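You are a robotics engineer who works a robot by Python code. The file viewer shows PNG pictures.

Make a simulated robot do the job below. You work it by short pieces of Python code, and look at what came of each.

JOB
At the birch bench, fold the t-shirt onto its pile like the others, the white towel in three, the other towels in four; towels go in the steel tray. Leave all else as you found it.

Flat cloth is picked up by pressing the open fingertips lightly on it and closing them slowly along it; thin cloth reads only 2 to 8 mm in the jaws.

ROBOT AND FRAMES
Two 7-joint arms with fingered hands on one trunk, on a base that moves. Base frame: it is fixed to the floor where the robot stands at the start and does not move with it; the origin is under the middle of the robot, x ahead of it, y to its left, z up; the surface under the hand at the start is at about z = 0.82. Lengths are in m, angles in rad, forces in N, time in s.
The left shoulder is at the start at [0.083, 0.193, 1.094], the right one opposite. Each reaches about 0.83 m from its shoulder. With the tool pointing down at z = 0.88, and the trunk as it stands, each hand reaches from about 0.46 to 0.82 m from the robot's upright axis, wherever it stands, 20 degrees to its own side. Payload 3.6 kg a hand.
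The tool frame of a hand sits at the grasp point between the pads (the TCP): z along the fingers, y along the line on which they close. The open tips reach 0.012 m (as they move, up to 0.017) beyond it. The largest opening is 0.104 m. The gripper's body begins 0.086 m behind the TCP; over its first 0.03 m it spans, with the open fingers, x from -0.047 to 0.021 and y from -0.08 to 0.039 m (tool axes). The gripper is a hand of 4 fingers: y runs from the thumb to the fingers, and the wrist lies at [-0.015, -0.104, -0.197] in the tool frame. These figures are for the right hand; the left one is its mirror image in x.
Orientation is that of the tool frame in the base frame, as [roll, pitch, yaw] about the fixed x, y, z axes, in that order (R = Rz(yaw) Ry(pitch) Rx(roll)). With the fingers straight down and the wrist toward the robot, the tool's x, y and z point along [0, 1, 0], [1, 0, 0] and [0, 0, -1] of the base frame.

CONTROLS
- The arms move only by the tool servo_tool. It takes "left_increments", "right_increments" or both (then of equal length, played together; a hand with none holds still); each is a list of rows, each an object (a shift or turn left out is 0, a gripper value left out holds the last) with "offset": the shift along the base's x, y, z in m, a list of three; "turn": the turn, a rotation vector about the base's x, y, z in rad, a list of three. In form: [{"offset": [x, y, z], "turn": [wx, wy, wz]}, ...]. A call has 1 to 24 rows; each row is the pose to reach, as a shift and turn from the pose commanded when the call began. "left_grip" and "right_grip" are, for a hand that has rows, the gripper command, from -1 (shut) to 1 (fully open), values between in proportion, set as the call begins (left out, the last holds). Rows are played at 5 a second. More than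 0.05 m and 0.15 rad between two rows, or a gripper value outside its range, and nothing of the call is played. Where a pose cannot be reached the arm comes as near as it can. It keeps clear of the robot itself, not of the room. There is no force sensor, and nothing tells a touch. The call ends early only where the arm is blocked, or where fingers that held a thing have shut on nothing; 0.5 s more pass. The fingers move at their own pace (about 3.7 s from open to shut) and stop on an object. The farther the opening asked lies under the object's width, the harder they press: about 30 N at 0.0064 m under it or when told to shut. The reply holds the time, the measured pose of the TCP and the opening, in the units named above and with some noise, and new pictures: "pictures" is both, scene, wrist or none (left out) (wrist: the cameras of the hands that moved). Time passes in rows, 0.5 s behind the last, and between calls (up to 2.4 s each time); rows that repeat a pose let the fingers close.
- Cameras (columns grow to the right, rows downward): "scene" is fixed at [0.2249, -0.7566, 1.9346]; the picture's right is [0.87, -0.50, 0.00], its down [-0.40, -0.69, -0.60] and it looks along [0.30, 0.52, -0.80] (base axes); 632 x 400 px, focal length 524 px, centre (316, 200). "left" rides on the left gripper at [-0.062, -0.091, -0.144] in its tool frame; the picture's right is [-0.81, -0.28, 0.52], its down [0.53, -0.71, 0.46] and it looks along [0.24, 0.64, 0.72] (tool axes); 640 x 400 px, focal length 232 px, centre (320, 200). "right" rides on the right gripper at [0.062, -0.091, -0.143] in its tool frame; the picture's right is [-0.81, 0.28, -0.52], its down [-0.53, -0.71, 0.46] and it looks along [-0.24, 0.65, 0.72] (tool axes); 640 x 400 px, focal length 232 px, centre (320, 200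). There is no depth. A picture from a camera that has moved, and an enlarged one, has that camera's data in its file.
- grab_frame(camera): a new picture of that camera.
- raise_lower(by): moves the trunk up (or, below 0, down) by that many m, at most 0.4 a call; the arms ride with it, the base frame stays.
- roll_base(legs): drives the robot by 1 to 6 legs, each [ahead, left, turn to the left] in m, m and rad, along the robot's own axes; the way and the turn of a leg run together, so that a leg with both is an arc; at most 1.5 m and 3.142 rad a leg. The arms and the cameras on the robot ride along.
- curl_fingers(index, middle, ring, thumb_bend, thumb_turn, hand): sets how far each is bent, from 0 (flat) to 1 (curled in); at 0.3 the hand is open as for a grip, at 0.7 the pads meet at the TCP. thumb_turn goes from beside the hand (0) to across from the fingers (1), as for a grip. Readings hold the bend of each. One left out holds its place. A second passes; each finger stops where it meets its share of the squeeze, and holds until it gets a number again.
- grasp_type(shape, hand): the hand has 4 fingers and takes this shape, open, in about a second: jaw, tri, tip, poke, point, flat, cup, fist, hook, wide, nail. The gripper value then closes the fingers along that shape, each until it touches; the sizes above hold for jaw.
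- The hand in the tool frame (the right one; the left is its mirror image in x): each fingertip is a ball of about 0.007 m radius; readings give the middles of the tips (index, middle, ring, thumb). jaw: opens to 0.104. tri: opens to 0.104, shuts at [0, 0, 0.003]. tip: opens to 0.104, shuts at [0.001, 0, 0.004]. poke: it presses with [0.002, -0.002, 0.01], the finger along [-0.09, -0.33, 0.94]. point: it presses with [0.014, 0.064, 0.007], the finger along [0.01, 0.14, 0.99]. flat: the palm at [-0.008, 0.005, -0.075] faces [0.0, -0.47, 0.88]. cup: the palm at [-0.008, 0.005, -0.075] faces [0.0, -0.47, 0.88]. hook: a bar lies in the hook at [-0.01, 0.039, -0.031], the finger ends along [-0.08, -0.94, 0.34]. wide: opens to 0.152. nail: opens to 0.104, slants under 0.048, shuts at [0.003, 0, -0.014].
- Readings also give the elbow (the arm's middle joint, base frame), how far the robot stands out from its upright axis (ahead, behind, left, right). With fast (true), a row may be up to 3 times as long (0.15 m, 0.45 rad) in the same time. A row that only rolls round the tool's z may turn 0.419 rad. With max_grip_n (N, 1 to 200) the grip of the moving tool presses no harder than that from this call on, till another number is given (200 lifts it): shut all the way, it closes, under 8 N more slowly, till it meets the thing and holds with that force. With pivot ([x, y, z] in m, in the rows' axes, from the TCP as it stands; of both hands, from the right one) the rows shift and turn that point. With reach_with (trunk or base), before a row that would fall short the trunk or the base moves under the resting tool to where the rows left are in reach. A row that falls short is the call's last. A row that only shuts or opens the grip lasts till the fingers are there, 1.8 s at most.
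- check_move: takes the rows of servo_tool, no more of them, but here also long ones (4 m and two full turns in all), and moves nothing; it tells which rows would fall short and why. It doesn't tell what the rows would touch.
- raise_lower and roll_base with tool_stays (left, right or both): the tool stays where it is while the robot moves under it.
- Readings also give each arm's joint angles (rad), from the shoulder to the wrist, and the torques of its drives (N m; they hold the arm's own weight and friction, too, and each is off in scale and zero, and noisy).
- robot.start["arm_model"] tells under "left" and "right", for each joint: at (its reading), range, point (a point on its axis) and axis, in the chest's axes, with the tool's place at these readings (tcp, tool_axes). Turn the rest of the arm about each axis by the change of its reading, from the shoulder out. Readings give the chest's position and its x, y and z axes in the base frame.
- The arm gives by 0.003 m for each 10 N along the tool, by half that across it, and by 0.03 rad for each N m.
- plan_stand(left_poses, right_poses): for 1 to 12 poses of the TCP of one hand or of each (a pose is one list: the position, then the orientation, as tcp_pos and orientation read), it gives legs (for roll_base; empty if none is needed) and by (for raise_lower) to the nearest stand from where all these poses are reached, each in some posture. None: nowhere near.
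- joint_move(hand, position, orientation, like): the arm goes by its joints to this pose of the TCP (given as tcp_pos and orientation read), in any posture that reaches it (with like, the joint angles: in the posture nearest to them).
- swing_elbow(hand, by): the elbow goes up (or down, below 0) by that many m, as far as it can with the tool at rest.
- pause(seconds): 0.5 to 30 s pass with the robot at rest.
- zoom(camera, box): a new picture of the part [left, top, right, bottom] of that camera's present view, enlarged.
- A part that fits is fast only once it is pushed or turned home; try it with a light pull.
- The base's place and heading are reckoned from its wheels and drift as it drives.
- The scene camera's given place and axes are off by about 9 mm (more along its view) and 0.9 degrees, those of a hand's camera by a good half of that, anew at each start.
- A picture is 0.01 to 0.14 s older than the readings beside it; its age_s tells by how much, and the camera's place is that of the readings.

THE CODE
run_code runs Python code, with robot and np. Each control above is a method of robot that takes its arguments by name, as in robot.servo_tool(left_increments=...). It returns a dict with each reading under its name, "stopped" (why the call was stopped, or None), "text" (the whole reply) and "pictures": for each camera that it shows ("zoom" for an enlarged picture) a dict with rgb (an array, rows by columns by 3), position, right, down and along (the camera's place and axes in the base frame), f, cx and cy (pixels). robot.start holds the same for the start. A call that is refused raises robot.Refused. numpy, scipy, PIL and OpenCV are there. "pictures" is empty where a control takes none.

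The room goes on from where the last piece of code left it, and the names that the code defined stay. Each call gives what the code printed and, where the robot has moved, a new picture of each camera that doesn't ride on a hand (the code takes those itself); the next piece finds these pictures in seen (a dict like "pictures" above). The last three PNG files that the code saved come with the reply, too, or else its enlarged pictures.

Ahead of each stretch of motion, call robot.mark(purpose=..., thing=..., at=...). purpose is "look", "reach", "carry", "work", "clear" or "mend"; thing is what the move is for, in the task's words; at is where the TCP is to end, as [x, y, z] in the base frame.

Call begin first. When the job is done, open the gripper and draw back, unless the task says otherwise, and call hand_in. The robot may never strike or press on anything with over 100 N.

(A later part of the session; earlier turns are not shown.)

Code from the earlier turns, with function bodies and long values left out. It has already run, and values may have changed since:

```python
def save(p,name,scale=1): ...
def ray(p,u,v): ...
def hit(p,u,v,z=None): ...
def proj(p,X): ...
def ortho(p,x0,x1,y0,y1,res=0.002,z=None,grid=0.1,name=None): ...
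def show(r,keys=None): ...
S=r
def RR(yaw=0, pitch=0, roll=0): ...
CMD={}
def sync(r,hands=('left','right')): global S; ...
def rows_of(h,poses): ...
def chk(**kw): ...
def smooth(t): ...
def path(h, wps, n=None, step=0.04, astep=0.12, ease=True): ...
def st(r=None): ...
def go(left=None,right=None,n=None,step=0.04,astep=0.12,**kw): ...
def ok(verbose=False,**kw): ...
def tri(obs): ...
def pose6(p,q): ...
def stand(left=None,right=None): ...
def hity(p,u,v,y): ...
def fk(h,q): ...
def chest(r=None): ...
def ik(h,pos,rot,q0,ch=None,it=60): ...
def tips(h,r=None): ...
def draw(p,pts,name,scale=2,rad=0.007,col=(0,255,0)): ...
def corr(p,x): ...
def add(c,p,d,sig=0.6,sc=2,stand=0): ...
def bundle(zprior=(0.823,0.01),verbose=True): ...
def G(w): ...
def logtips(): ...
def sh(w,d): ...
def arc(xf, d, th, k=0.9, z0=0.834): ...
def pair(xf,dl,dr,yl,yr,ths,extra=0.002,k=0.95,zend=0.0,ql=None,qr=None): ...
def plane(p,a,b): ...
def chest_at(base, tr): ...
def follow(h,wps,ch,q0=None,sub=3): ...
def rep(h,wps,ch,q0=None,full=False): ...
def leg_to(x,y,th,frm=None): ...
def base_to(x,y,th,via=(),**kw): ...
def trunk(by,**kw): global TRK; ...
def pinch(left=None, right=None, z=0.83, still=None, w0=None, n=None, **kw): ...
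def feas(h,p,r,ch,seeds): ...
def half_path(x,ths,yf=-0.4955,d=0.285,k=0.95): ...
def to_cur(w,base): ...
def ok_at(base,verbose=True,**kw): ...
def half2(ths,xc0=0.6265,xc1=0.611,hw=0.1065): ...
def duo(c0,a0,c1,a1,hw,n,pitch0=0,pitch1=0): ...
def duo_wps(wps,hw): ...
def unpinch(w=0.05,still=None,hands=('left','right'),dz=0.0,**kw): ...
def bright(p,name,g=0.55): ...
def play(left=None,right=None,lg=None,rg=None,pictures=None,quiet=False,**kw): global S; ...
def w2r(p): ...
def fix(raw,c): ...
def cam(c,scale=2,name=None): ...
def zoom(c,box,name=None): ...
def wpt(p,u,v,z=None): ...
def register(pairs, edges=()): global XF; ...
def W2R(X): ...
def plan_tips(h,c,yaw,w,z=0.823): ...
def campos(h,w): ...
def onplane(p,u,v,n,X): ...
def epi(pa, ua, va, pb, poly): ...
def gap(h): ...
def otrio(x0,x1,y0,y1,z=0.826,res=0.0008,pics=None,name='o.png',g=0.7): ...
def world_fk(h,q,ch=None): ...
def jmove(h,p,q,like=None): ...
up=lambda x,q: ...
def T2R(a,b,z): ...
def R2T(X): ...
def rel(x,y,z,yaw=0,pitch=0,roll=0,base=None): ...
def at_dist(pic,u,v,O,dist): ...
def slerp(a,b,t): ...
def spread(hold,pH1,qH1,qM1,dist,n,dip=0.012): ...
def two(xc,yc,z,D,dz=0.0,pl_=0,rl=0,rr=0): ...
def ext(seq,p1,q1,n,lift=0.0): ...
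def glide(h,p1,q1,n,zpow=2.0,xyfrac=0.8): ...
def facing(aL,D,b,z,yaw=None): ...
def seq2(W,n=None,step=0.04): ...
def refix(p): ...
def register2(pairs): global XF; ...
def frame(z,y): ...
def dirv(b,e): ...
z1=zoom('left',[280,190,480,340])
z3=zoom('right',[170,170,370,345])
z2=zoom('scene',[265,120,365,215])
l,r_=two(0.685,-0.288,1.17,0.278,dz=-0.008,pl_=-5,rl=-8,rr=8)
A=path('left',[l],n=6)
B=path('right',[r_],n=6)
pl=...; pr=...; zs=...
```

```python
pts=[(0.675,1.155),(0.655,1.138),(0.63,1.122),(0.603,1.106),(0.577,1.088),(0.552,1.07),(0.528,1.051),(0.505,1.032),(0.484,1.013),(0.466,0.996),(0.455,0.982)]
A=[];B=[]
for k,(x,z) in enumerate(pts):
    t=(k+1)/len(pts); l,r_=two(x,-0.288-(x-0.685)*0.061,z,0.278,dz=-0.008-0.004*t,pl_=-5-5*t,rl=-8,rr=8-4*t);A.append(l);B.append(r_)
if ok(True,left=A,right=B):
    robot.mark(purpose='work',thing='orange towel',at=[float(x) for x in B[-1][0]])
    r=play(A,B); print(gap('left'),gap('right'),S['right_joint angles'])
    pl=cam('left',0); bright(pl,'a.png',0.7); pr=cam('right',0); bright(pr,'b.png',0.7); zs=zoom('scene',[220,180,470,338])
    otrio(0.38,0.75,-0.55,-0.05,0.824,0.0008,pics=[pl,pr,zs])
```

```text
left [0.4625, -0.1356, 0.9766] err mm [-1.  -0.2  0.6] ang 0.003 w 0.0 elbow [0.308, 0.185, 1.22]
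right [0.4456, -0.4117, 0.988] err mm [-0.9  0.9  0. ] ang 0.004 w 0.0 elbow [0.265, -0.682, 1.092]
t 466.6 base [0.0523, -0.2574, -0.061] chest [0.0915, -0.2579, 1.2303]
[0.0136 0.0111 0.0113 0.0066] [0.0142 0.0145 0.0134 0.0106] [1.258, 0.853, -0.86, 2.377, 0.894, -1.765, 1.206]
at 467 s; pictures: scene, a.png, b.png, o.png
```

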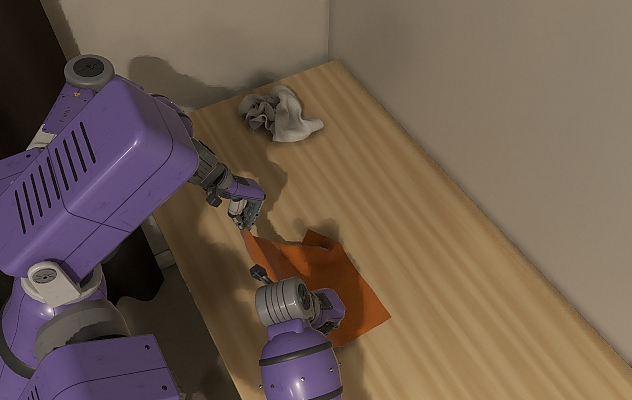

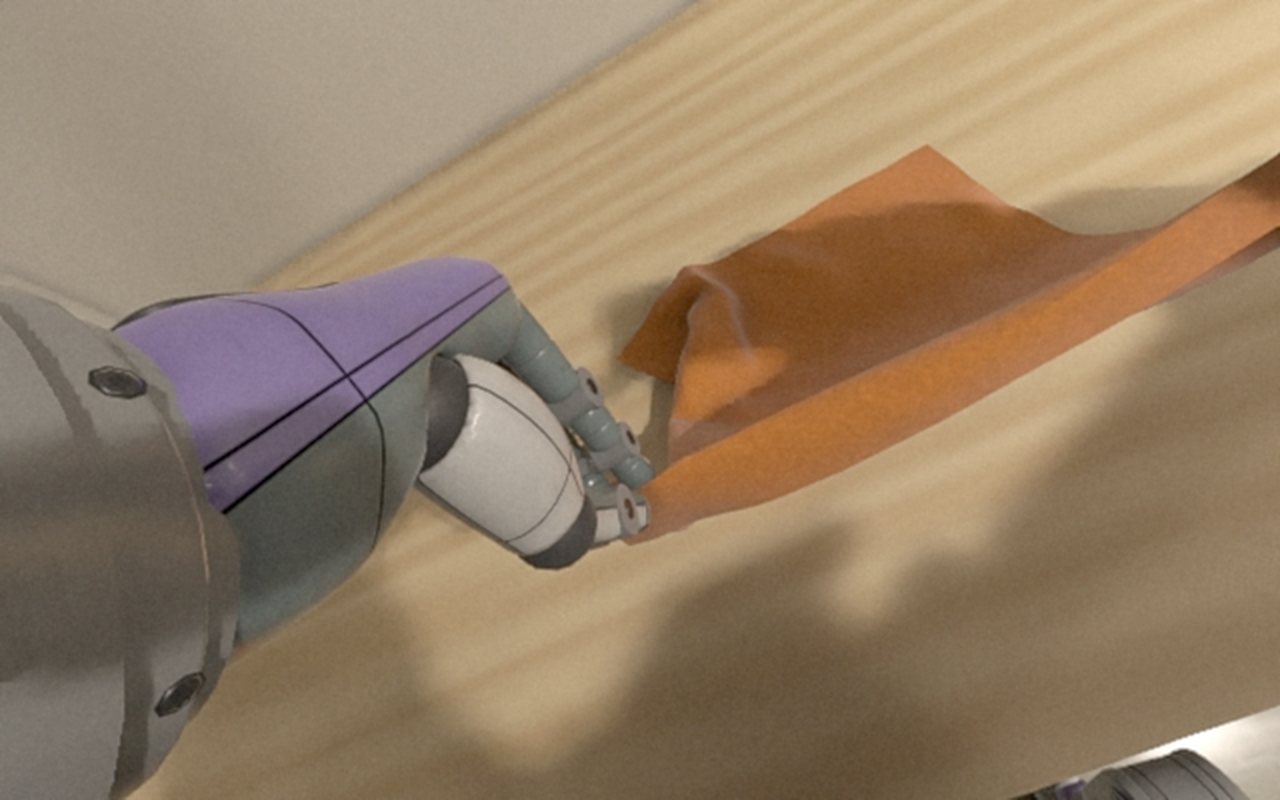

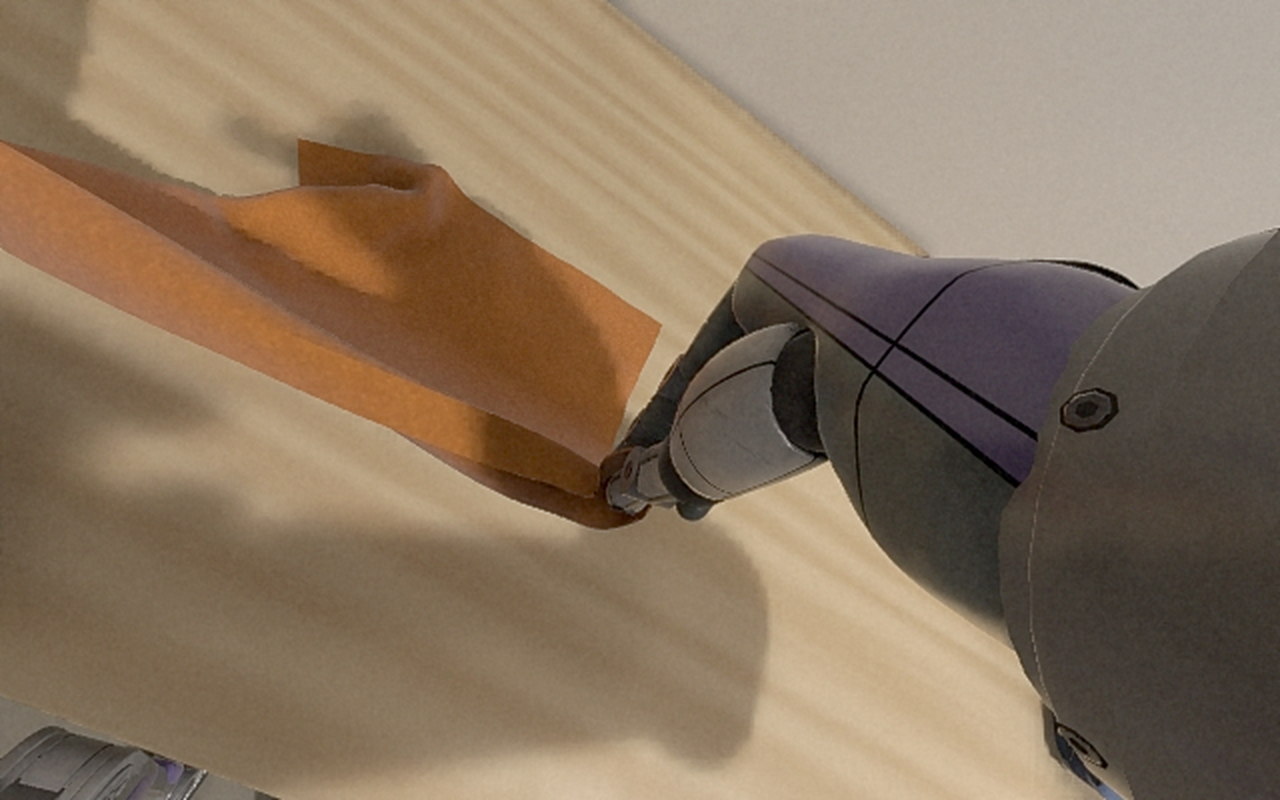

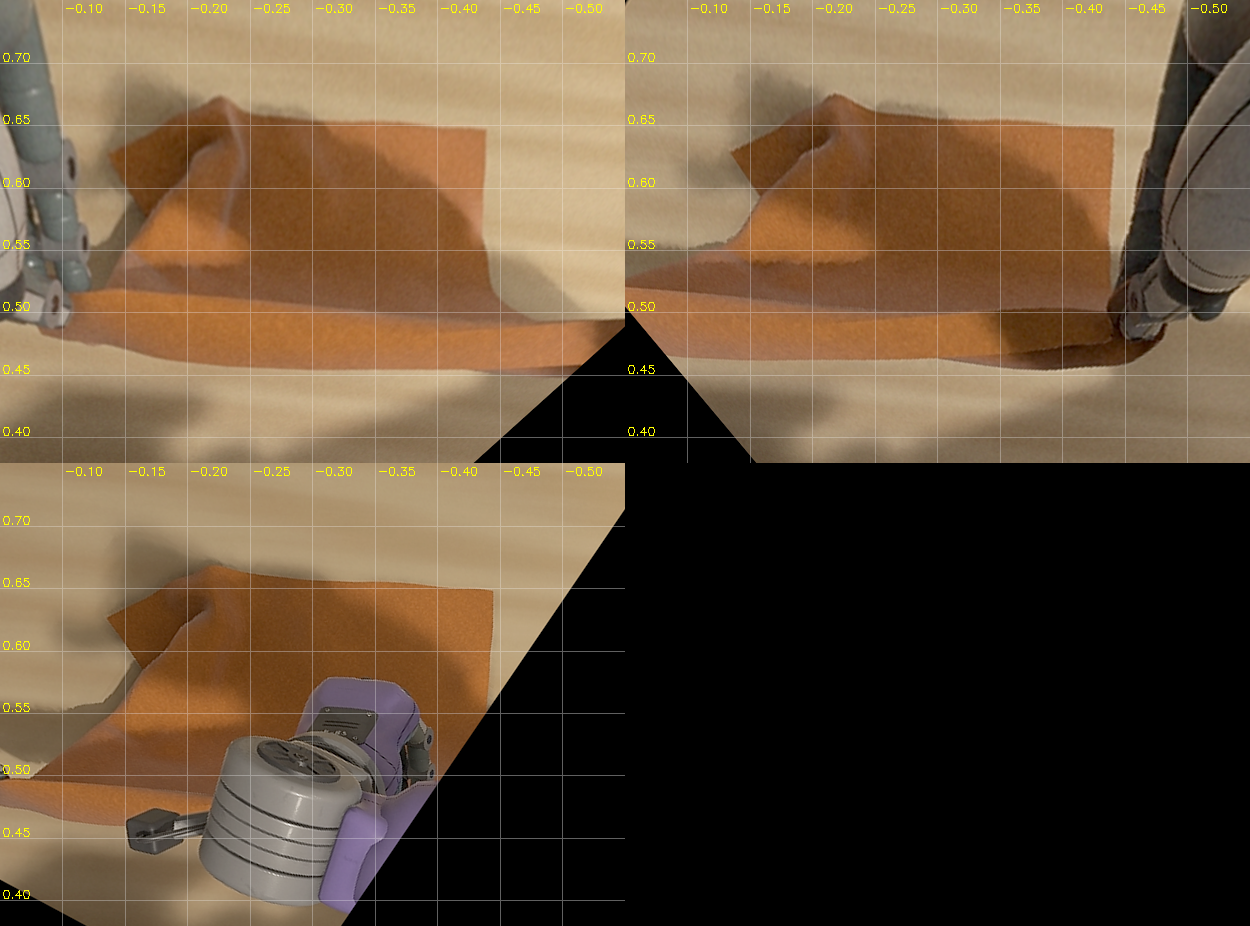

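```python
pts=[(0.468,1.005),(0.487,1.032),(0.508,1.058),(0.53,1.082),(0.552,1.102)]
A=[];B=[]
for k,(x,z) in enumerate(pts):
    t=(k+1)/len(pts); l,r_=two(x,-0.288-(x-0.685)*0.061-0.012*t,z,0.278,dz=-0.012+0.016*t,pl_=-10+3*t,rl=-8,rr=4+3*t);A.append(l);B.append(r_)
if ok(True,left=A,right=B):
    robot.mark(purpose='mend',thing='orange towel',at=[float(x) for x in B[-1][0]])
    r=play(A,B); print(gap('left'),gap('right'))
    pl=cam('left',0); bright(pl,'a.png',0.7); pr=cam('right',0); bright(pr,'b.png',0.7); zs=zoom('scene',[250,170,410,290]); bright(zs,'c.png',0.7)
```

```text
left [0.5604, -0.1532, 1.1039] err mm [-0.1 -0.  -0.1] ang 0.004 w 0.0 elbow [0.346, 0.146, 1.273]
right [0.5433, -0.4298, 1.1] err mm [-0.2  0.8  0. ] ang 0.006 w 0.0 elbow [0.318, -0.665, 1.155]
t 468.3 base [0.0524, -0.2574, -0.061] chest [0.0918, -0.2578, 1.2302]
[0.0136 0.0111 0.0113 0.0066] [0.0129 0.0145 0.0124 0.0106]
at 469 s; pictures: scene, a.png, b.png, c.png
```

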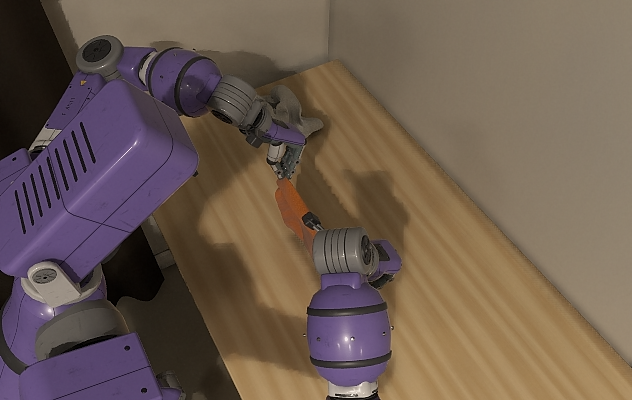

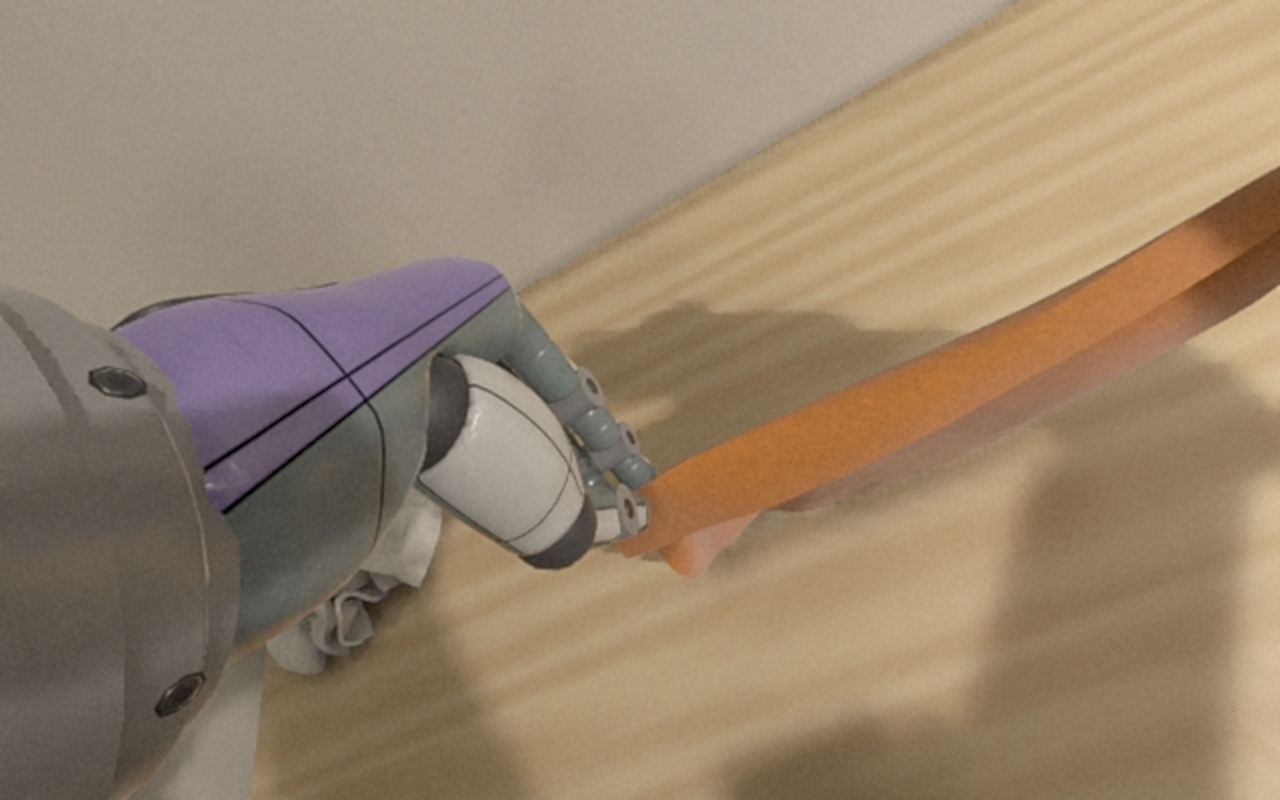

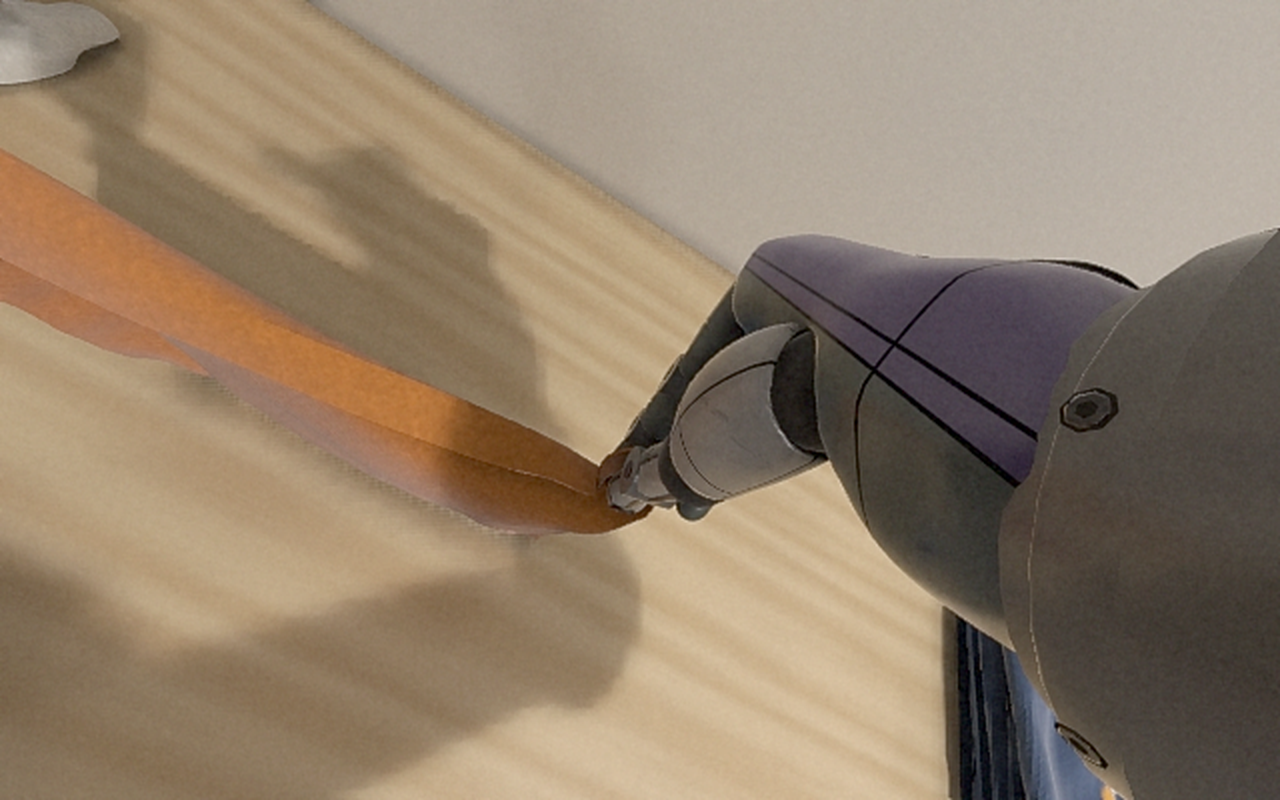

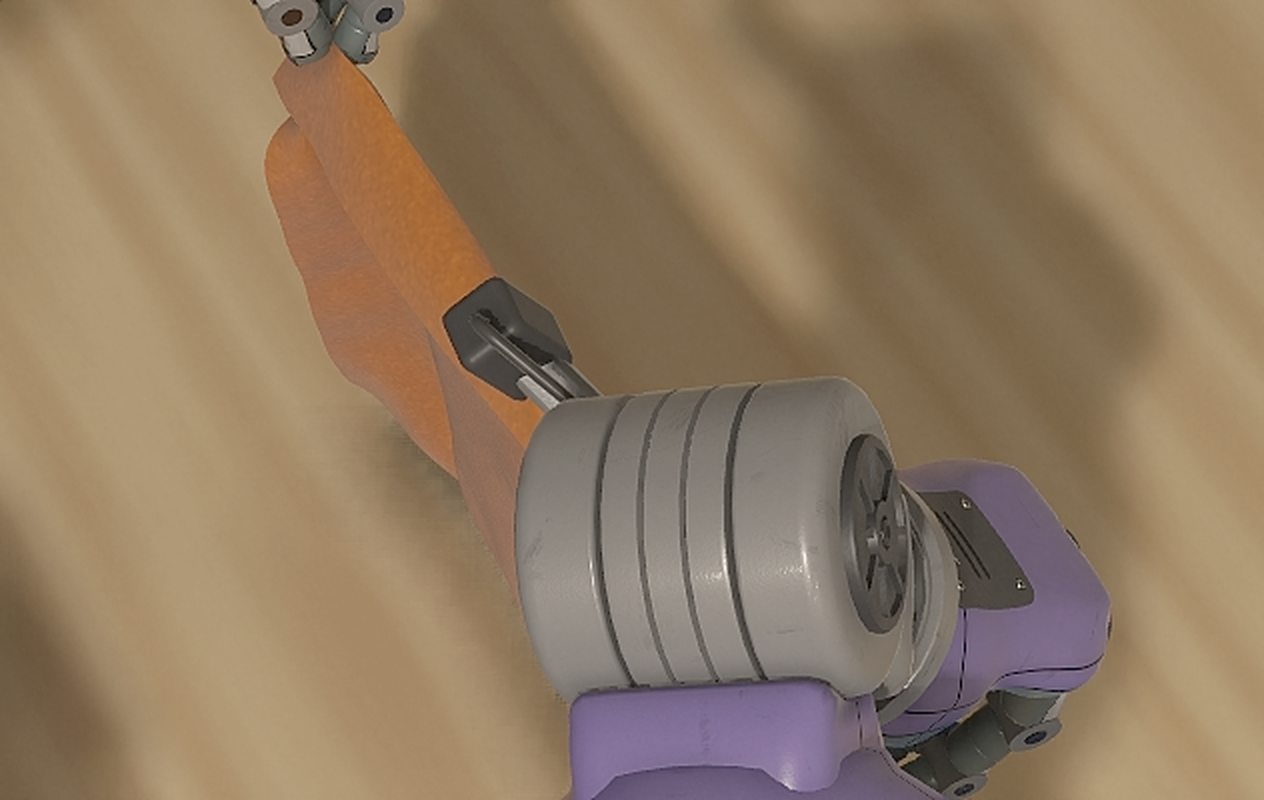

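```python
pts=[(0.53,1.092),(0.508,1.074),(0.489,1.052),(0.473,1.028),(0.461,1.004),(0.455,0.982)]
A=[];B=[]
for k,(x,z) in enumerate(pts):
    t=(k+1)/len(pts); l,r_=two(x,-0.288-(x-0.685)*0.061-0.012-0.008*t,z,0.278,dz=0.004-0.012*t,pl_=-7-3*t,rl=-8,rr=7-3*t);A.append(l);B.append(r_)
if ok(True,left=A,right=B):
    robot.mark(purpose='work',thing='orange towel',at=[float(x) for x in B[-1][0]])
    r=play(A,B); print(gap('left'),gap('right'))
    pl=cam('left',0); bright(pl,'a.png',0.7); pr=cam('right',0); bright(pr,'b.png',0.7); zs=zoom('scene',[220,180,470,338])
    otrio(0.38,0.75,-0.55,-0.05,0.824,0.0008,pics=[pl,pr,zs])
```

```text
left [0.4635, -0.155, 0.9779] err mm [ 0.   0.3 -0.1] ang 0.008 w 0.0 elbow [0.326, 0.171, 1.222]
right [0.4461, -0.4321, 0.9857] err mm [-0.4  0.6 -0.3] ang 0.002 w 0.0 elbow [0.249, -0.702, 1.108]
t 470.4 base [0.0524, -0.2574, -0.061] chest [0.0918, -0.2578, 1.2299]
[0.0136 0.0111 0.0113 0.0066] [0.0138 0.0145 0.0132 0.0106]
at 471 s; pictures: scene, a.png, b.png, o.png
```

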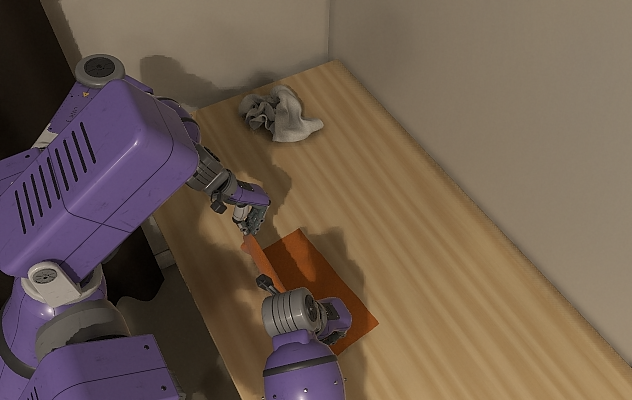

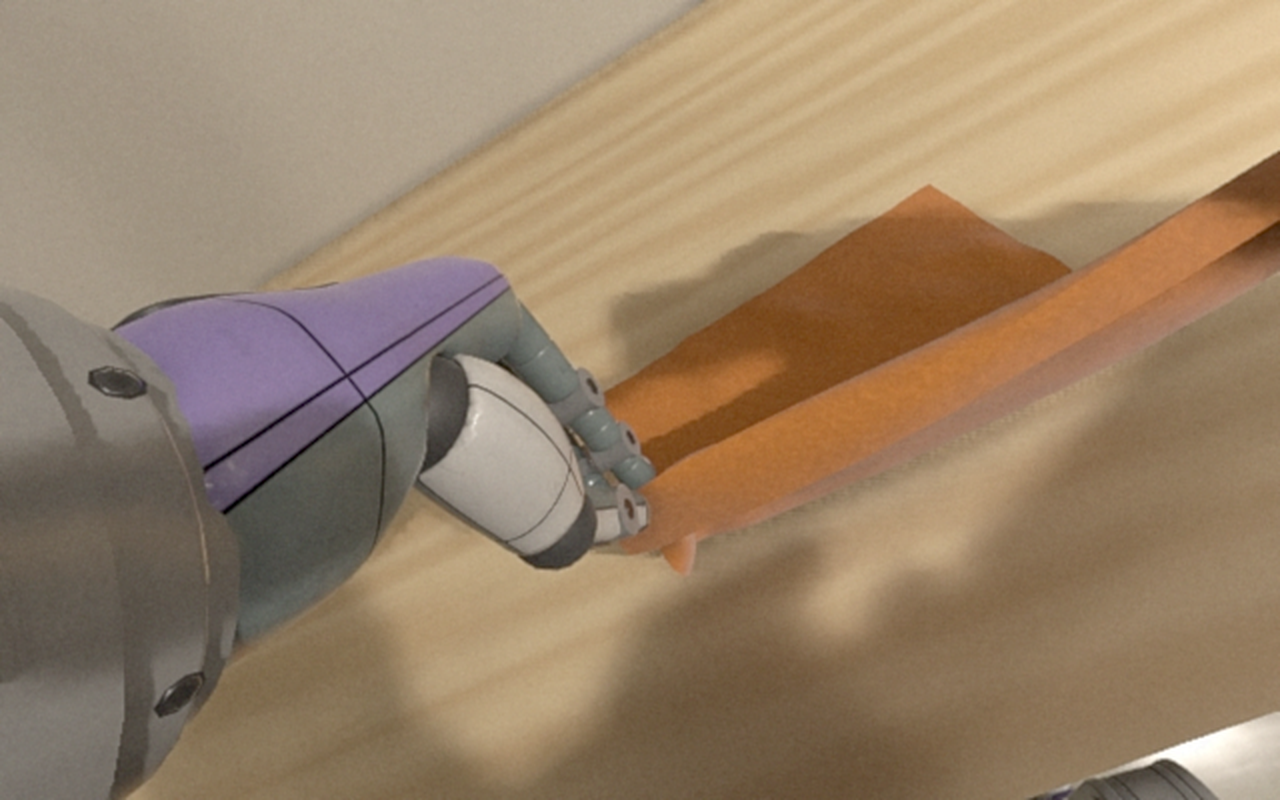

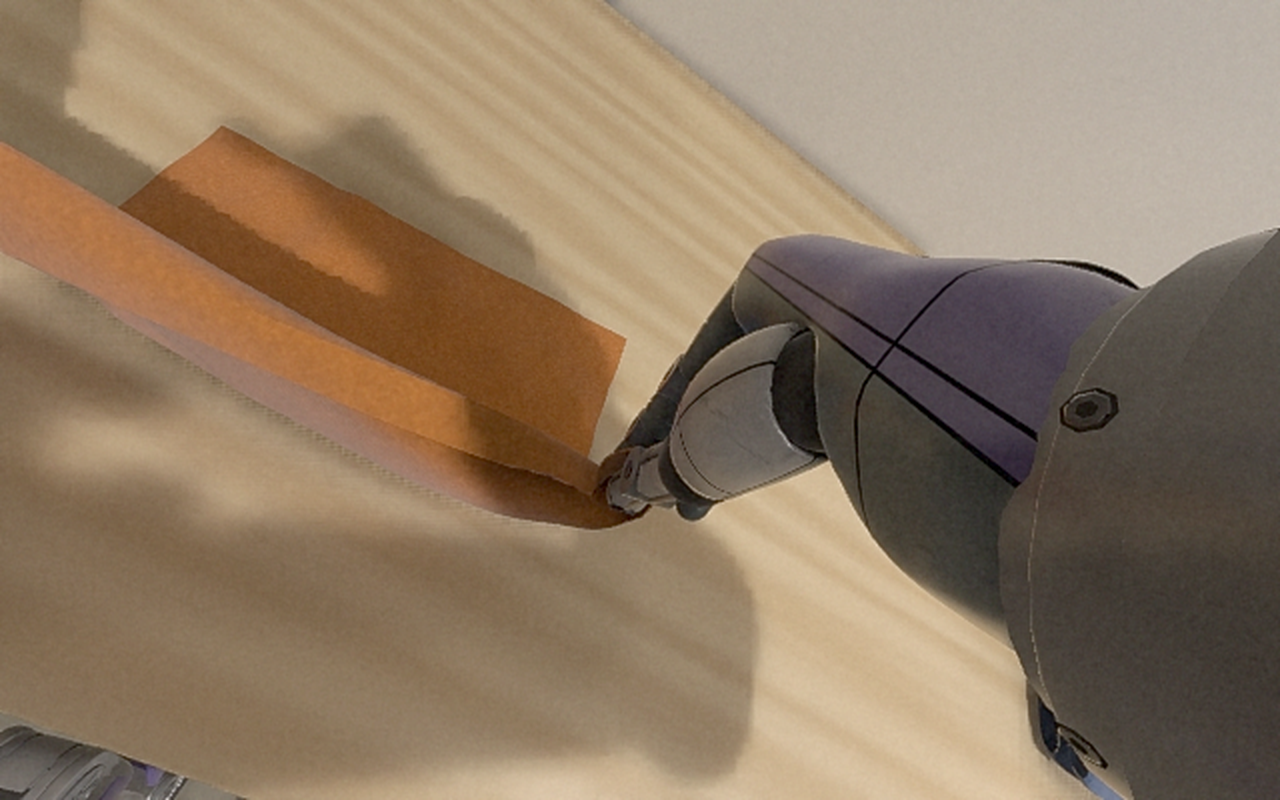

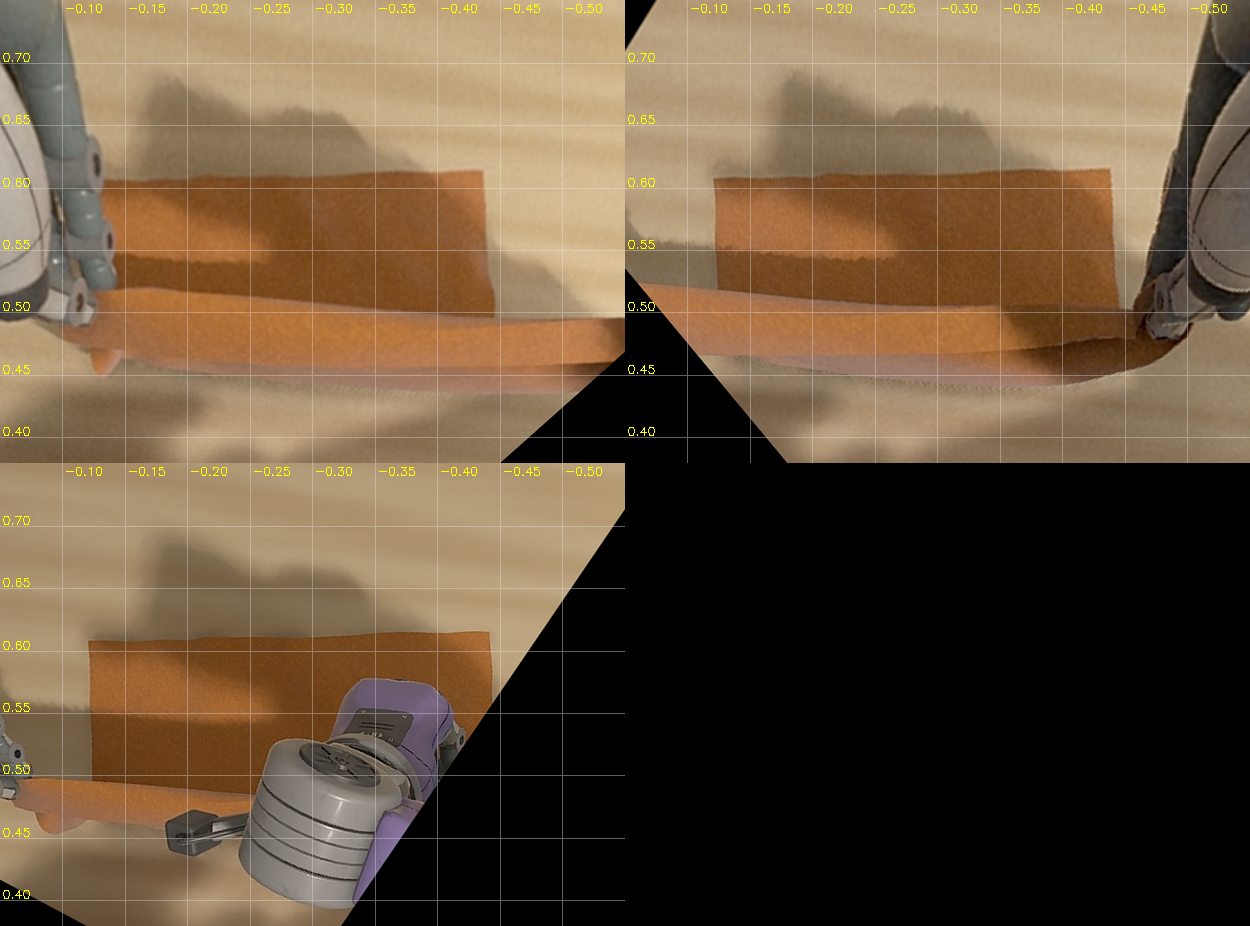

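```python
def foldarc(xf,pL1,pR1,qL1,qR1,th0=92,n=9,k=0.98):
    pL0,qL0=CMD['left'];pR0,qR0=CMD['right'];A=[];B=[]
    for i in range(1,n+1):
        t=i/n; th=np.radians(th0+(180-th0)*t); out=[]
        for p0,p1 in((pL0,pL1),(pR0,pR1)):
            d=-(p1[0]-xf); x,z=arc(xf,d,th,k); z+=(p1[2]-0.834)*t
            x0,z0_=arc(xf,d,np.radians(th0),k); w=(1-t)**2
            out.append(np.array([x+(p0[0]-x0)*w,p0[1]+(p1[1]-p0[1])*min(1,1.4*t),z+(p0[2]-z0_)*w]))
        A.append((out[0],slerp(qL0,qL1,t)));B.append((out[1],slerp(qR0,qR1,t)))
        print(out[0].round(3),out[1].round(3),np.linalg.norm(out[0]-out[1]).round(4),np.hypot(out[0][0]-xf,out[0][2]-0.83).round(3),np.hypot(out[1][0]-xf,out[1][2]-0.83).round(3))
    return A,B
A,B=foldarc(0.443,np.array([0.567,-0.143,0.847]),np.array([0.587,-0.420,0.847]),RR(0,-10),RR(0,-10),th0=95)
if ok(True,left=A,right=B):
    robot.mark(purpose='work',thing='orange towel',at=[float(x) for x in B[-1][0]])
    play(A,B)
    pl=cam('left',0); bright(pl,'a.png',0.7); pr=cam('right',0); bright(pr,'b.png',0.7);zs=zoom('scene',[220,180,470,338])
    otrio(0.38,0.72,-0.55,-0.05,0.828,0.0008,pics=[pl,pr,zs])
```

```text
[ 0.48  -0.153  0.966] [ 0.47  -0.431  0.975] 0.2776 0.141 0.148
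[ 0.494 -0.151  0.953] [ 0.49  -0.429  0.963] 0.2774 0.134 0.141
[ 0.507 -0.15   0.94 ] [ 0.508 -0.427  0.95 ] 0.2774 0.127 0.136
[ 0.519 -0.148  0.926] [ 0.525 -0.425  0.936] 0.2774 0.123 0.134
[ 0.531 -0.146  0.912] [ 0.541 -0.423  0.921] 0.2774 0.12 0.133
[ 0.541 -0.144  0.898] [ 0.555 -0.421  0.905] 0.2775 0.12 0.135
[ 0.552 -0.143  0.882] [ 0.568 -0.42   0.888] 0.2775 0.121 0.138
[ 0.561 -0.143  0.865] [ 0.58  -0.42   0.868] 0.2777 0.123 0.142
[ 0.567 -0.143  0.847] [ 0.587 -0.42   0.847] 0.2777 0.125 0.145
left [0.5667, -0.1434, 0.8472] err mm [-0.3 -0.4  0.2] ang 0.006 w 0.0 elbow [0.374, 0.111, 1.167]
right [0.5863, -0.4196, 0.8475] err mm [-0.7  0.4  0.5] ang 0.005 w 0.0 elbow [0.301, -0.625, 1.057]
t 473.3 base [0.0523, -0.2574, -0.061] chest [0.0916, -0.2578, 1.2295]
at 474 s; pictures: scene, a.png, b.png, o.png
```

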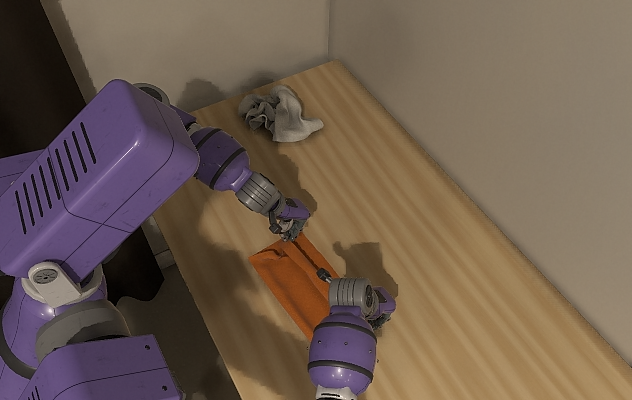

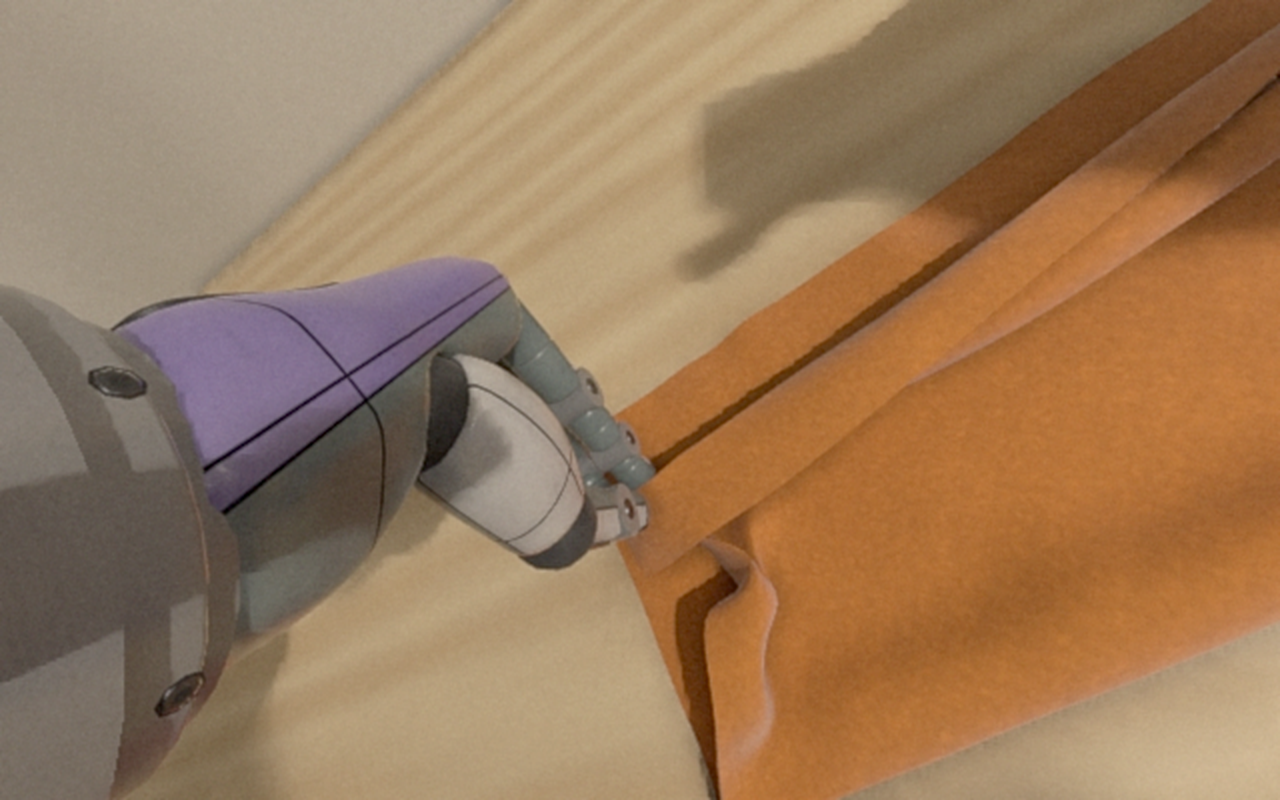

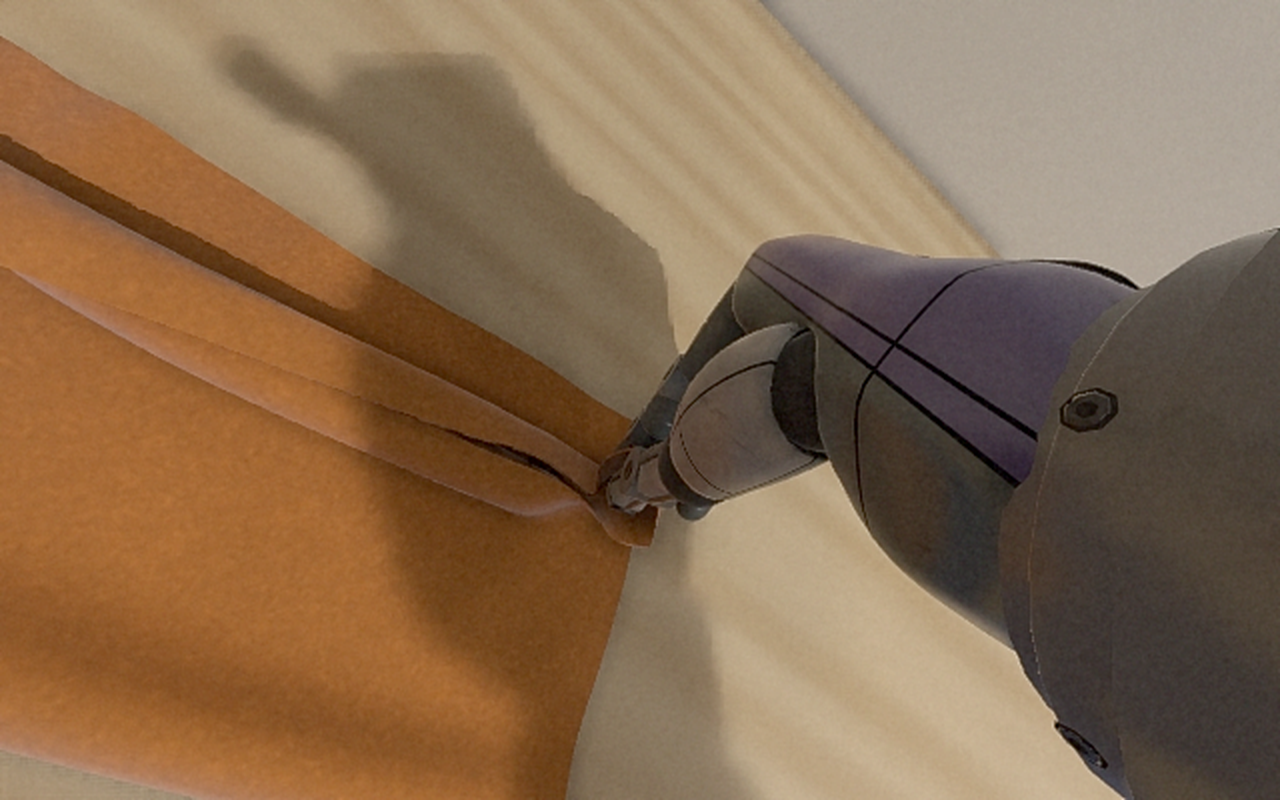

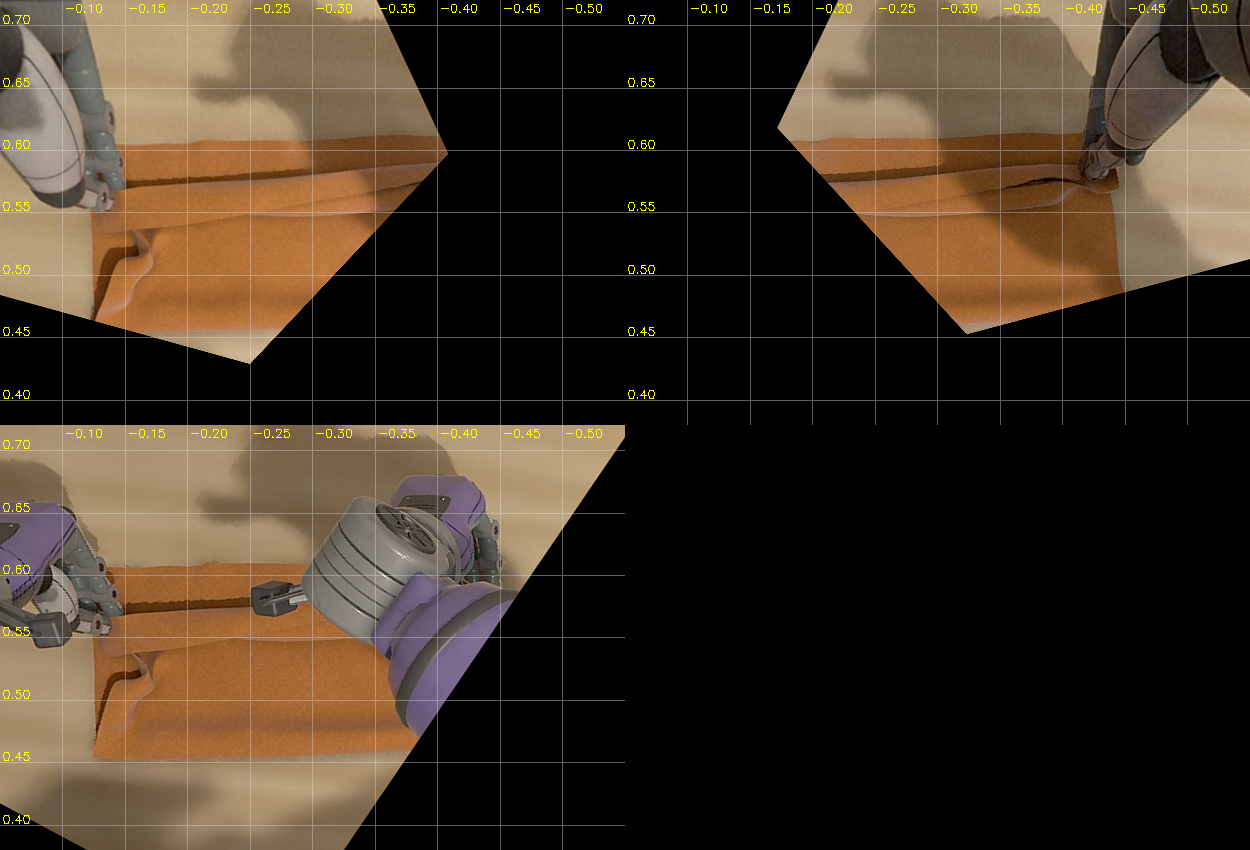

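```python
A=path('left',[((0.580,-0.140,0.853),RR(2,-14)),((0.592,-0.139,0.849),RR(3,-16))],n=4)
B=path('right',[((0.597,-0.418,0.853),RR(2,-14)),((0.607,-0.417,0.849),RR(3,-16))],n=4)
if ok(True,left=A,right=B):
    robot.mark(purpose='work',thing='orange towel',at=[float(x) for x in B[-1][0]])
    play(A,B)
    pl=cam('left',0); bright(pl,'a.png',0.7); pr=cam('right',0); bright(pr,'b.png',0.7);zs=zoom('scene',[220,180,470,338])
    otrio(0.38,0.72,-0.55,-0.05,0.828,0.0008,pics=[pl,pr,zs])
```

```text
left [0.5915, -0.1391, 0.8494] err mm [-0.5 -0.1  0.4] ang 0.002 w 0.0 elbow [0.386, 0.093, 1.17]
right [0.6068, -0.4161, 0.8501] err mm [-0.2  0.9  1.1] ang 0.004 w 0.0 elbow [0.326, -0.603, 1.07]
t 475.7 base [0.0523, -0.2574, -0.061] chest [0.0914, -0.2579, 1.2303]
at 476 s; pictures: scene, a.png, b.png, o.png
```

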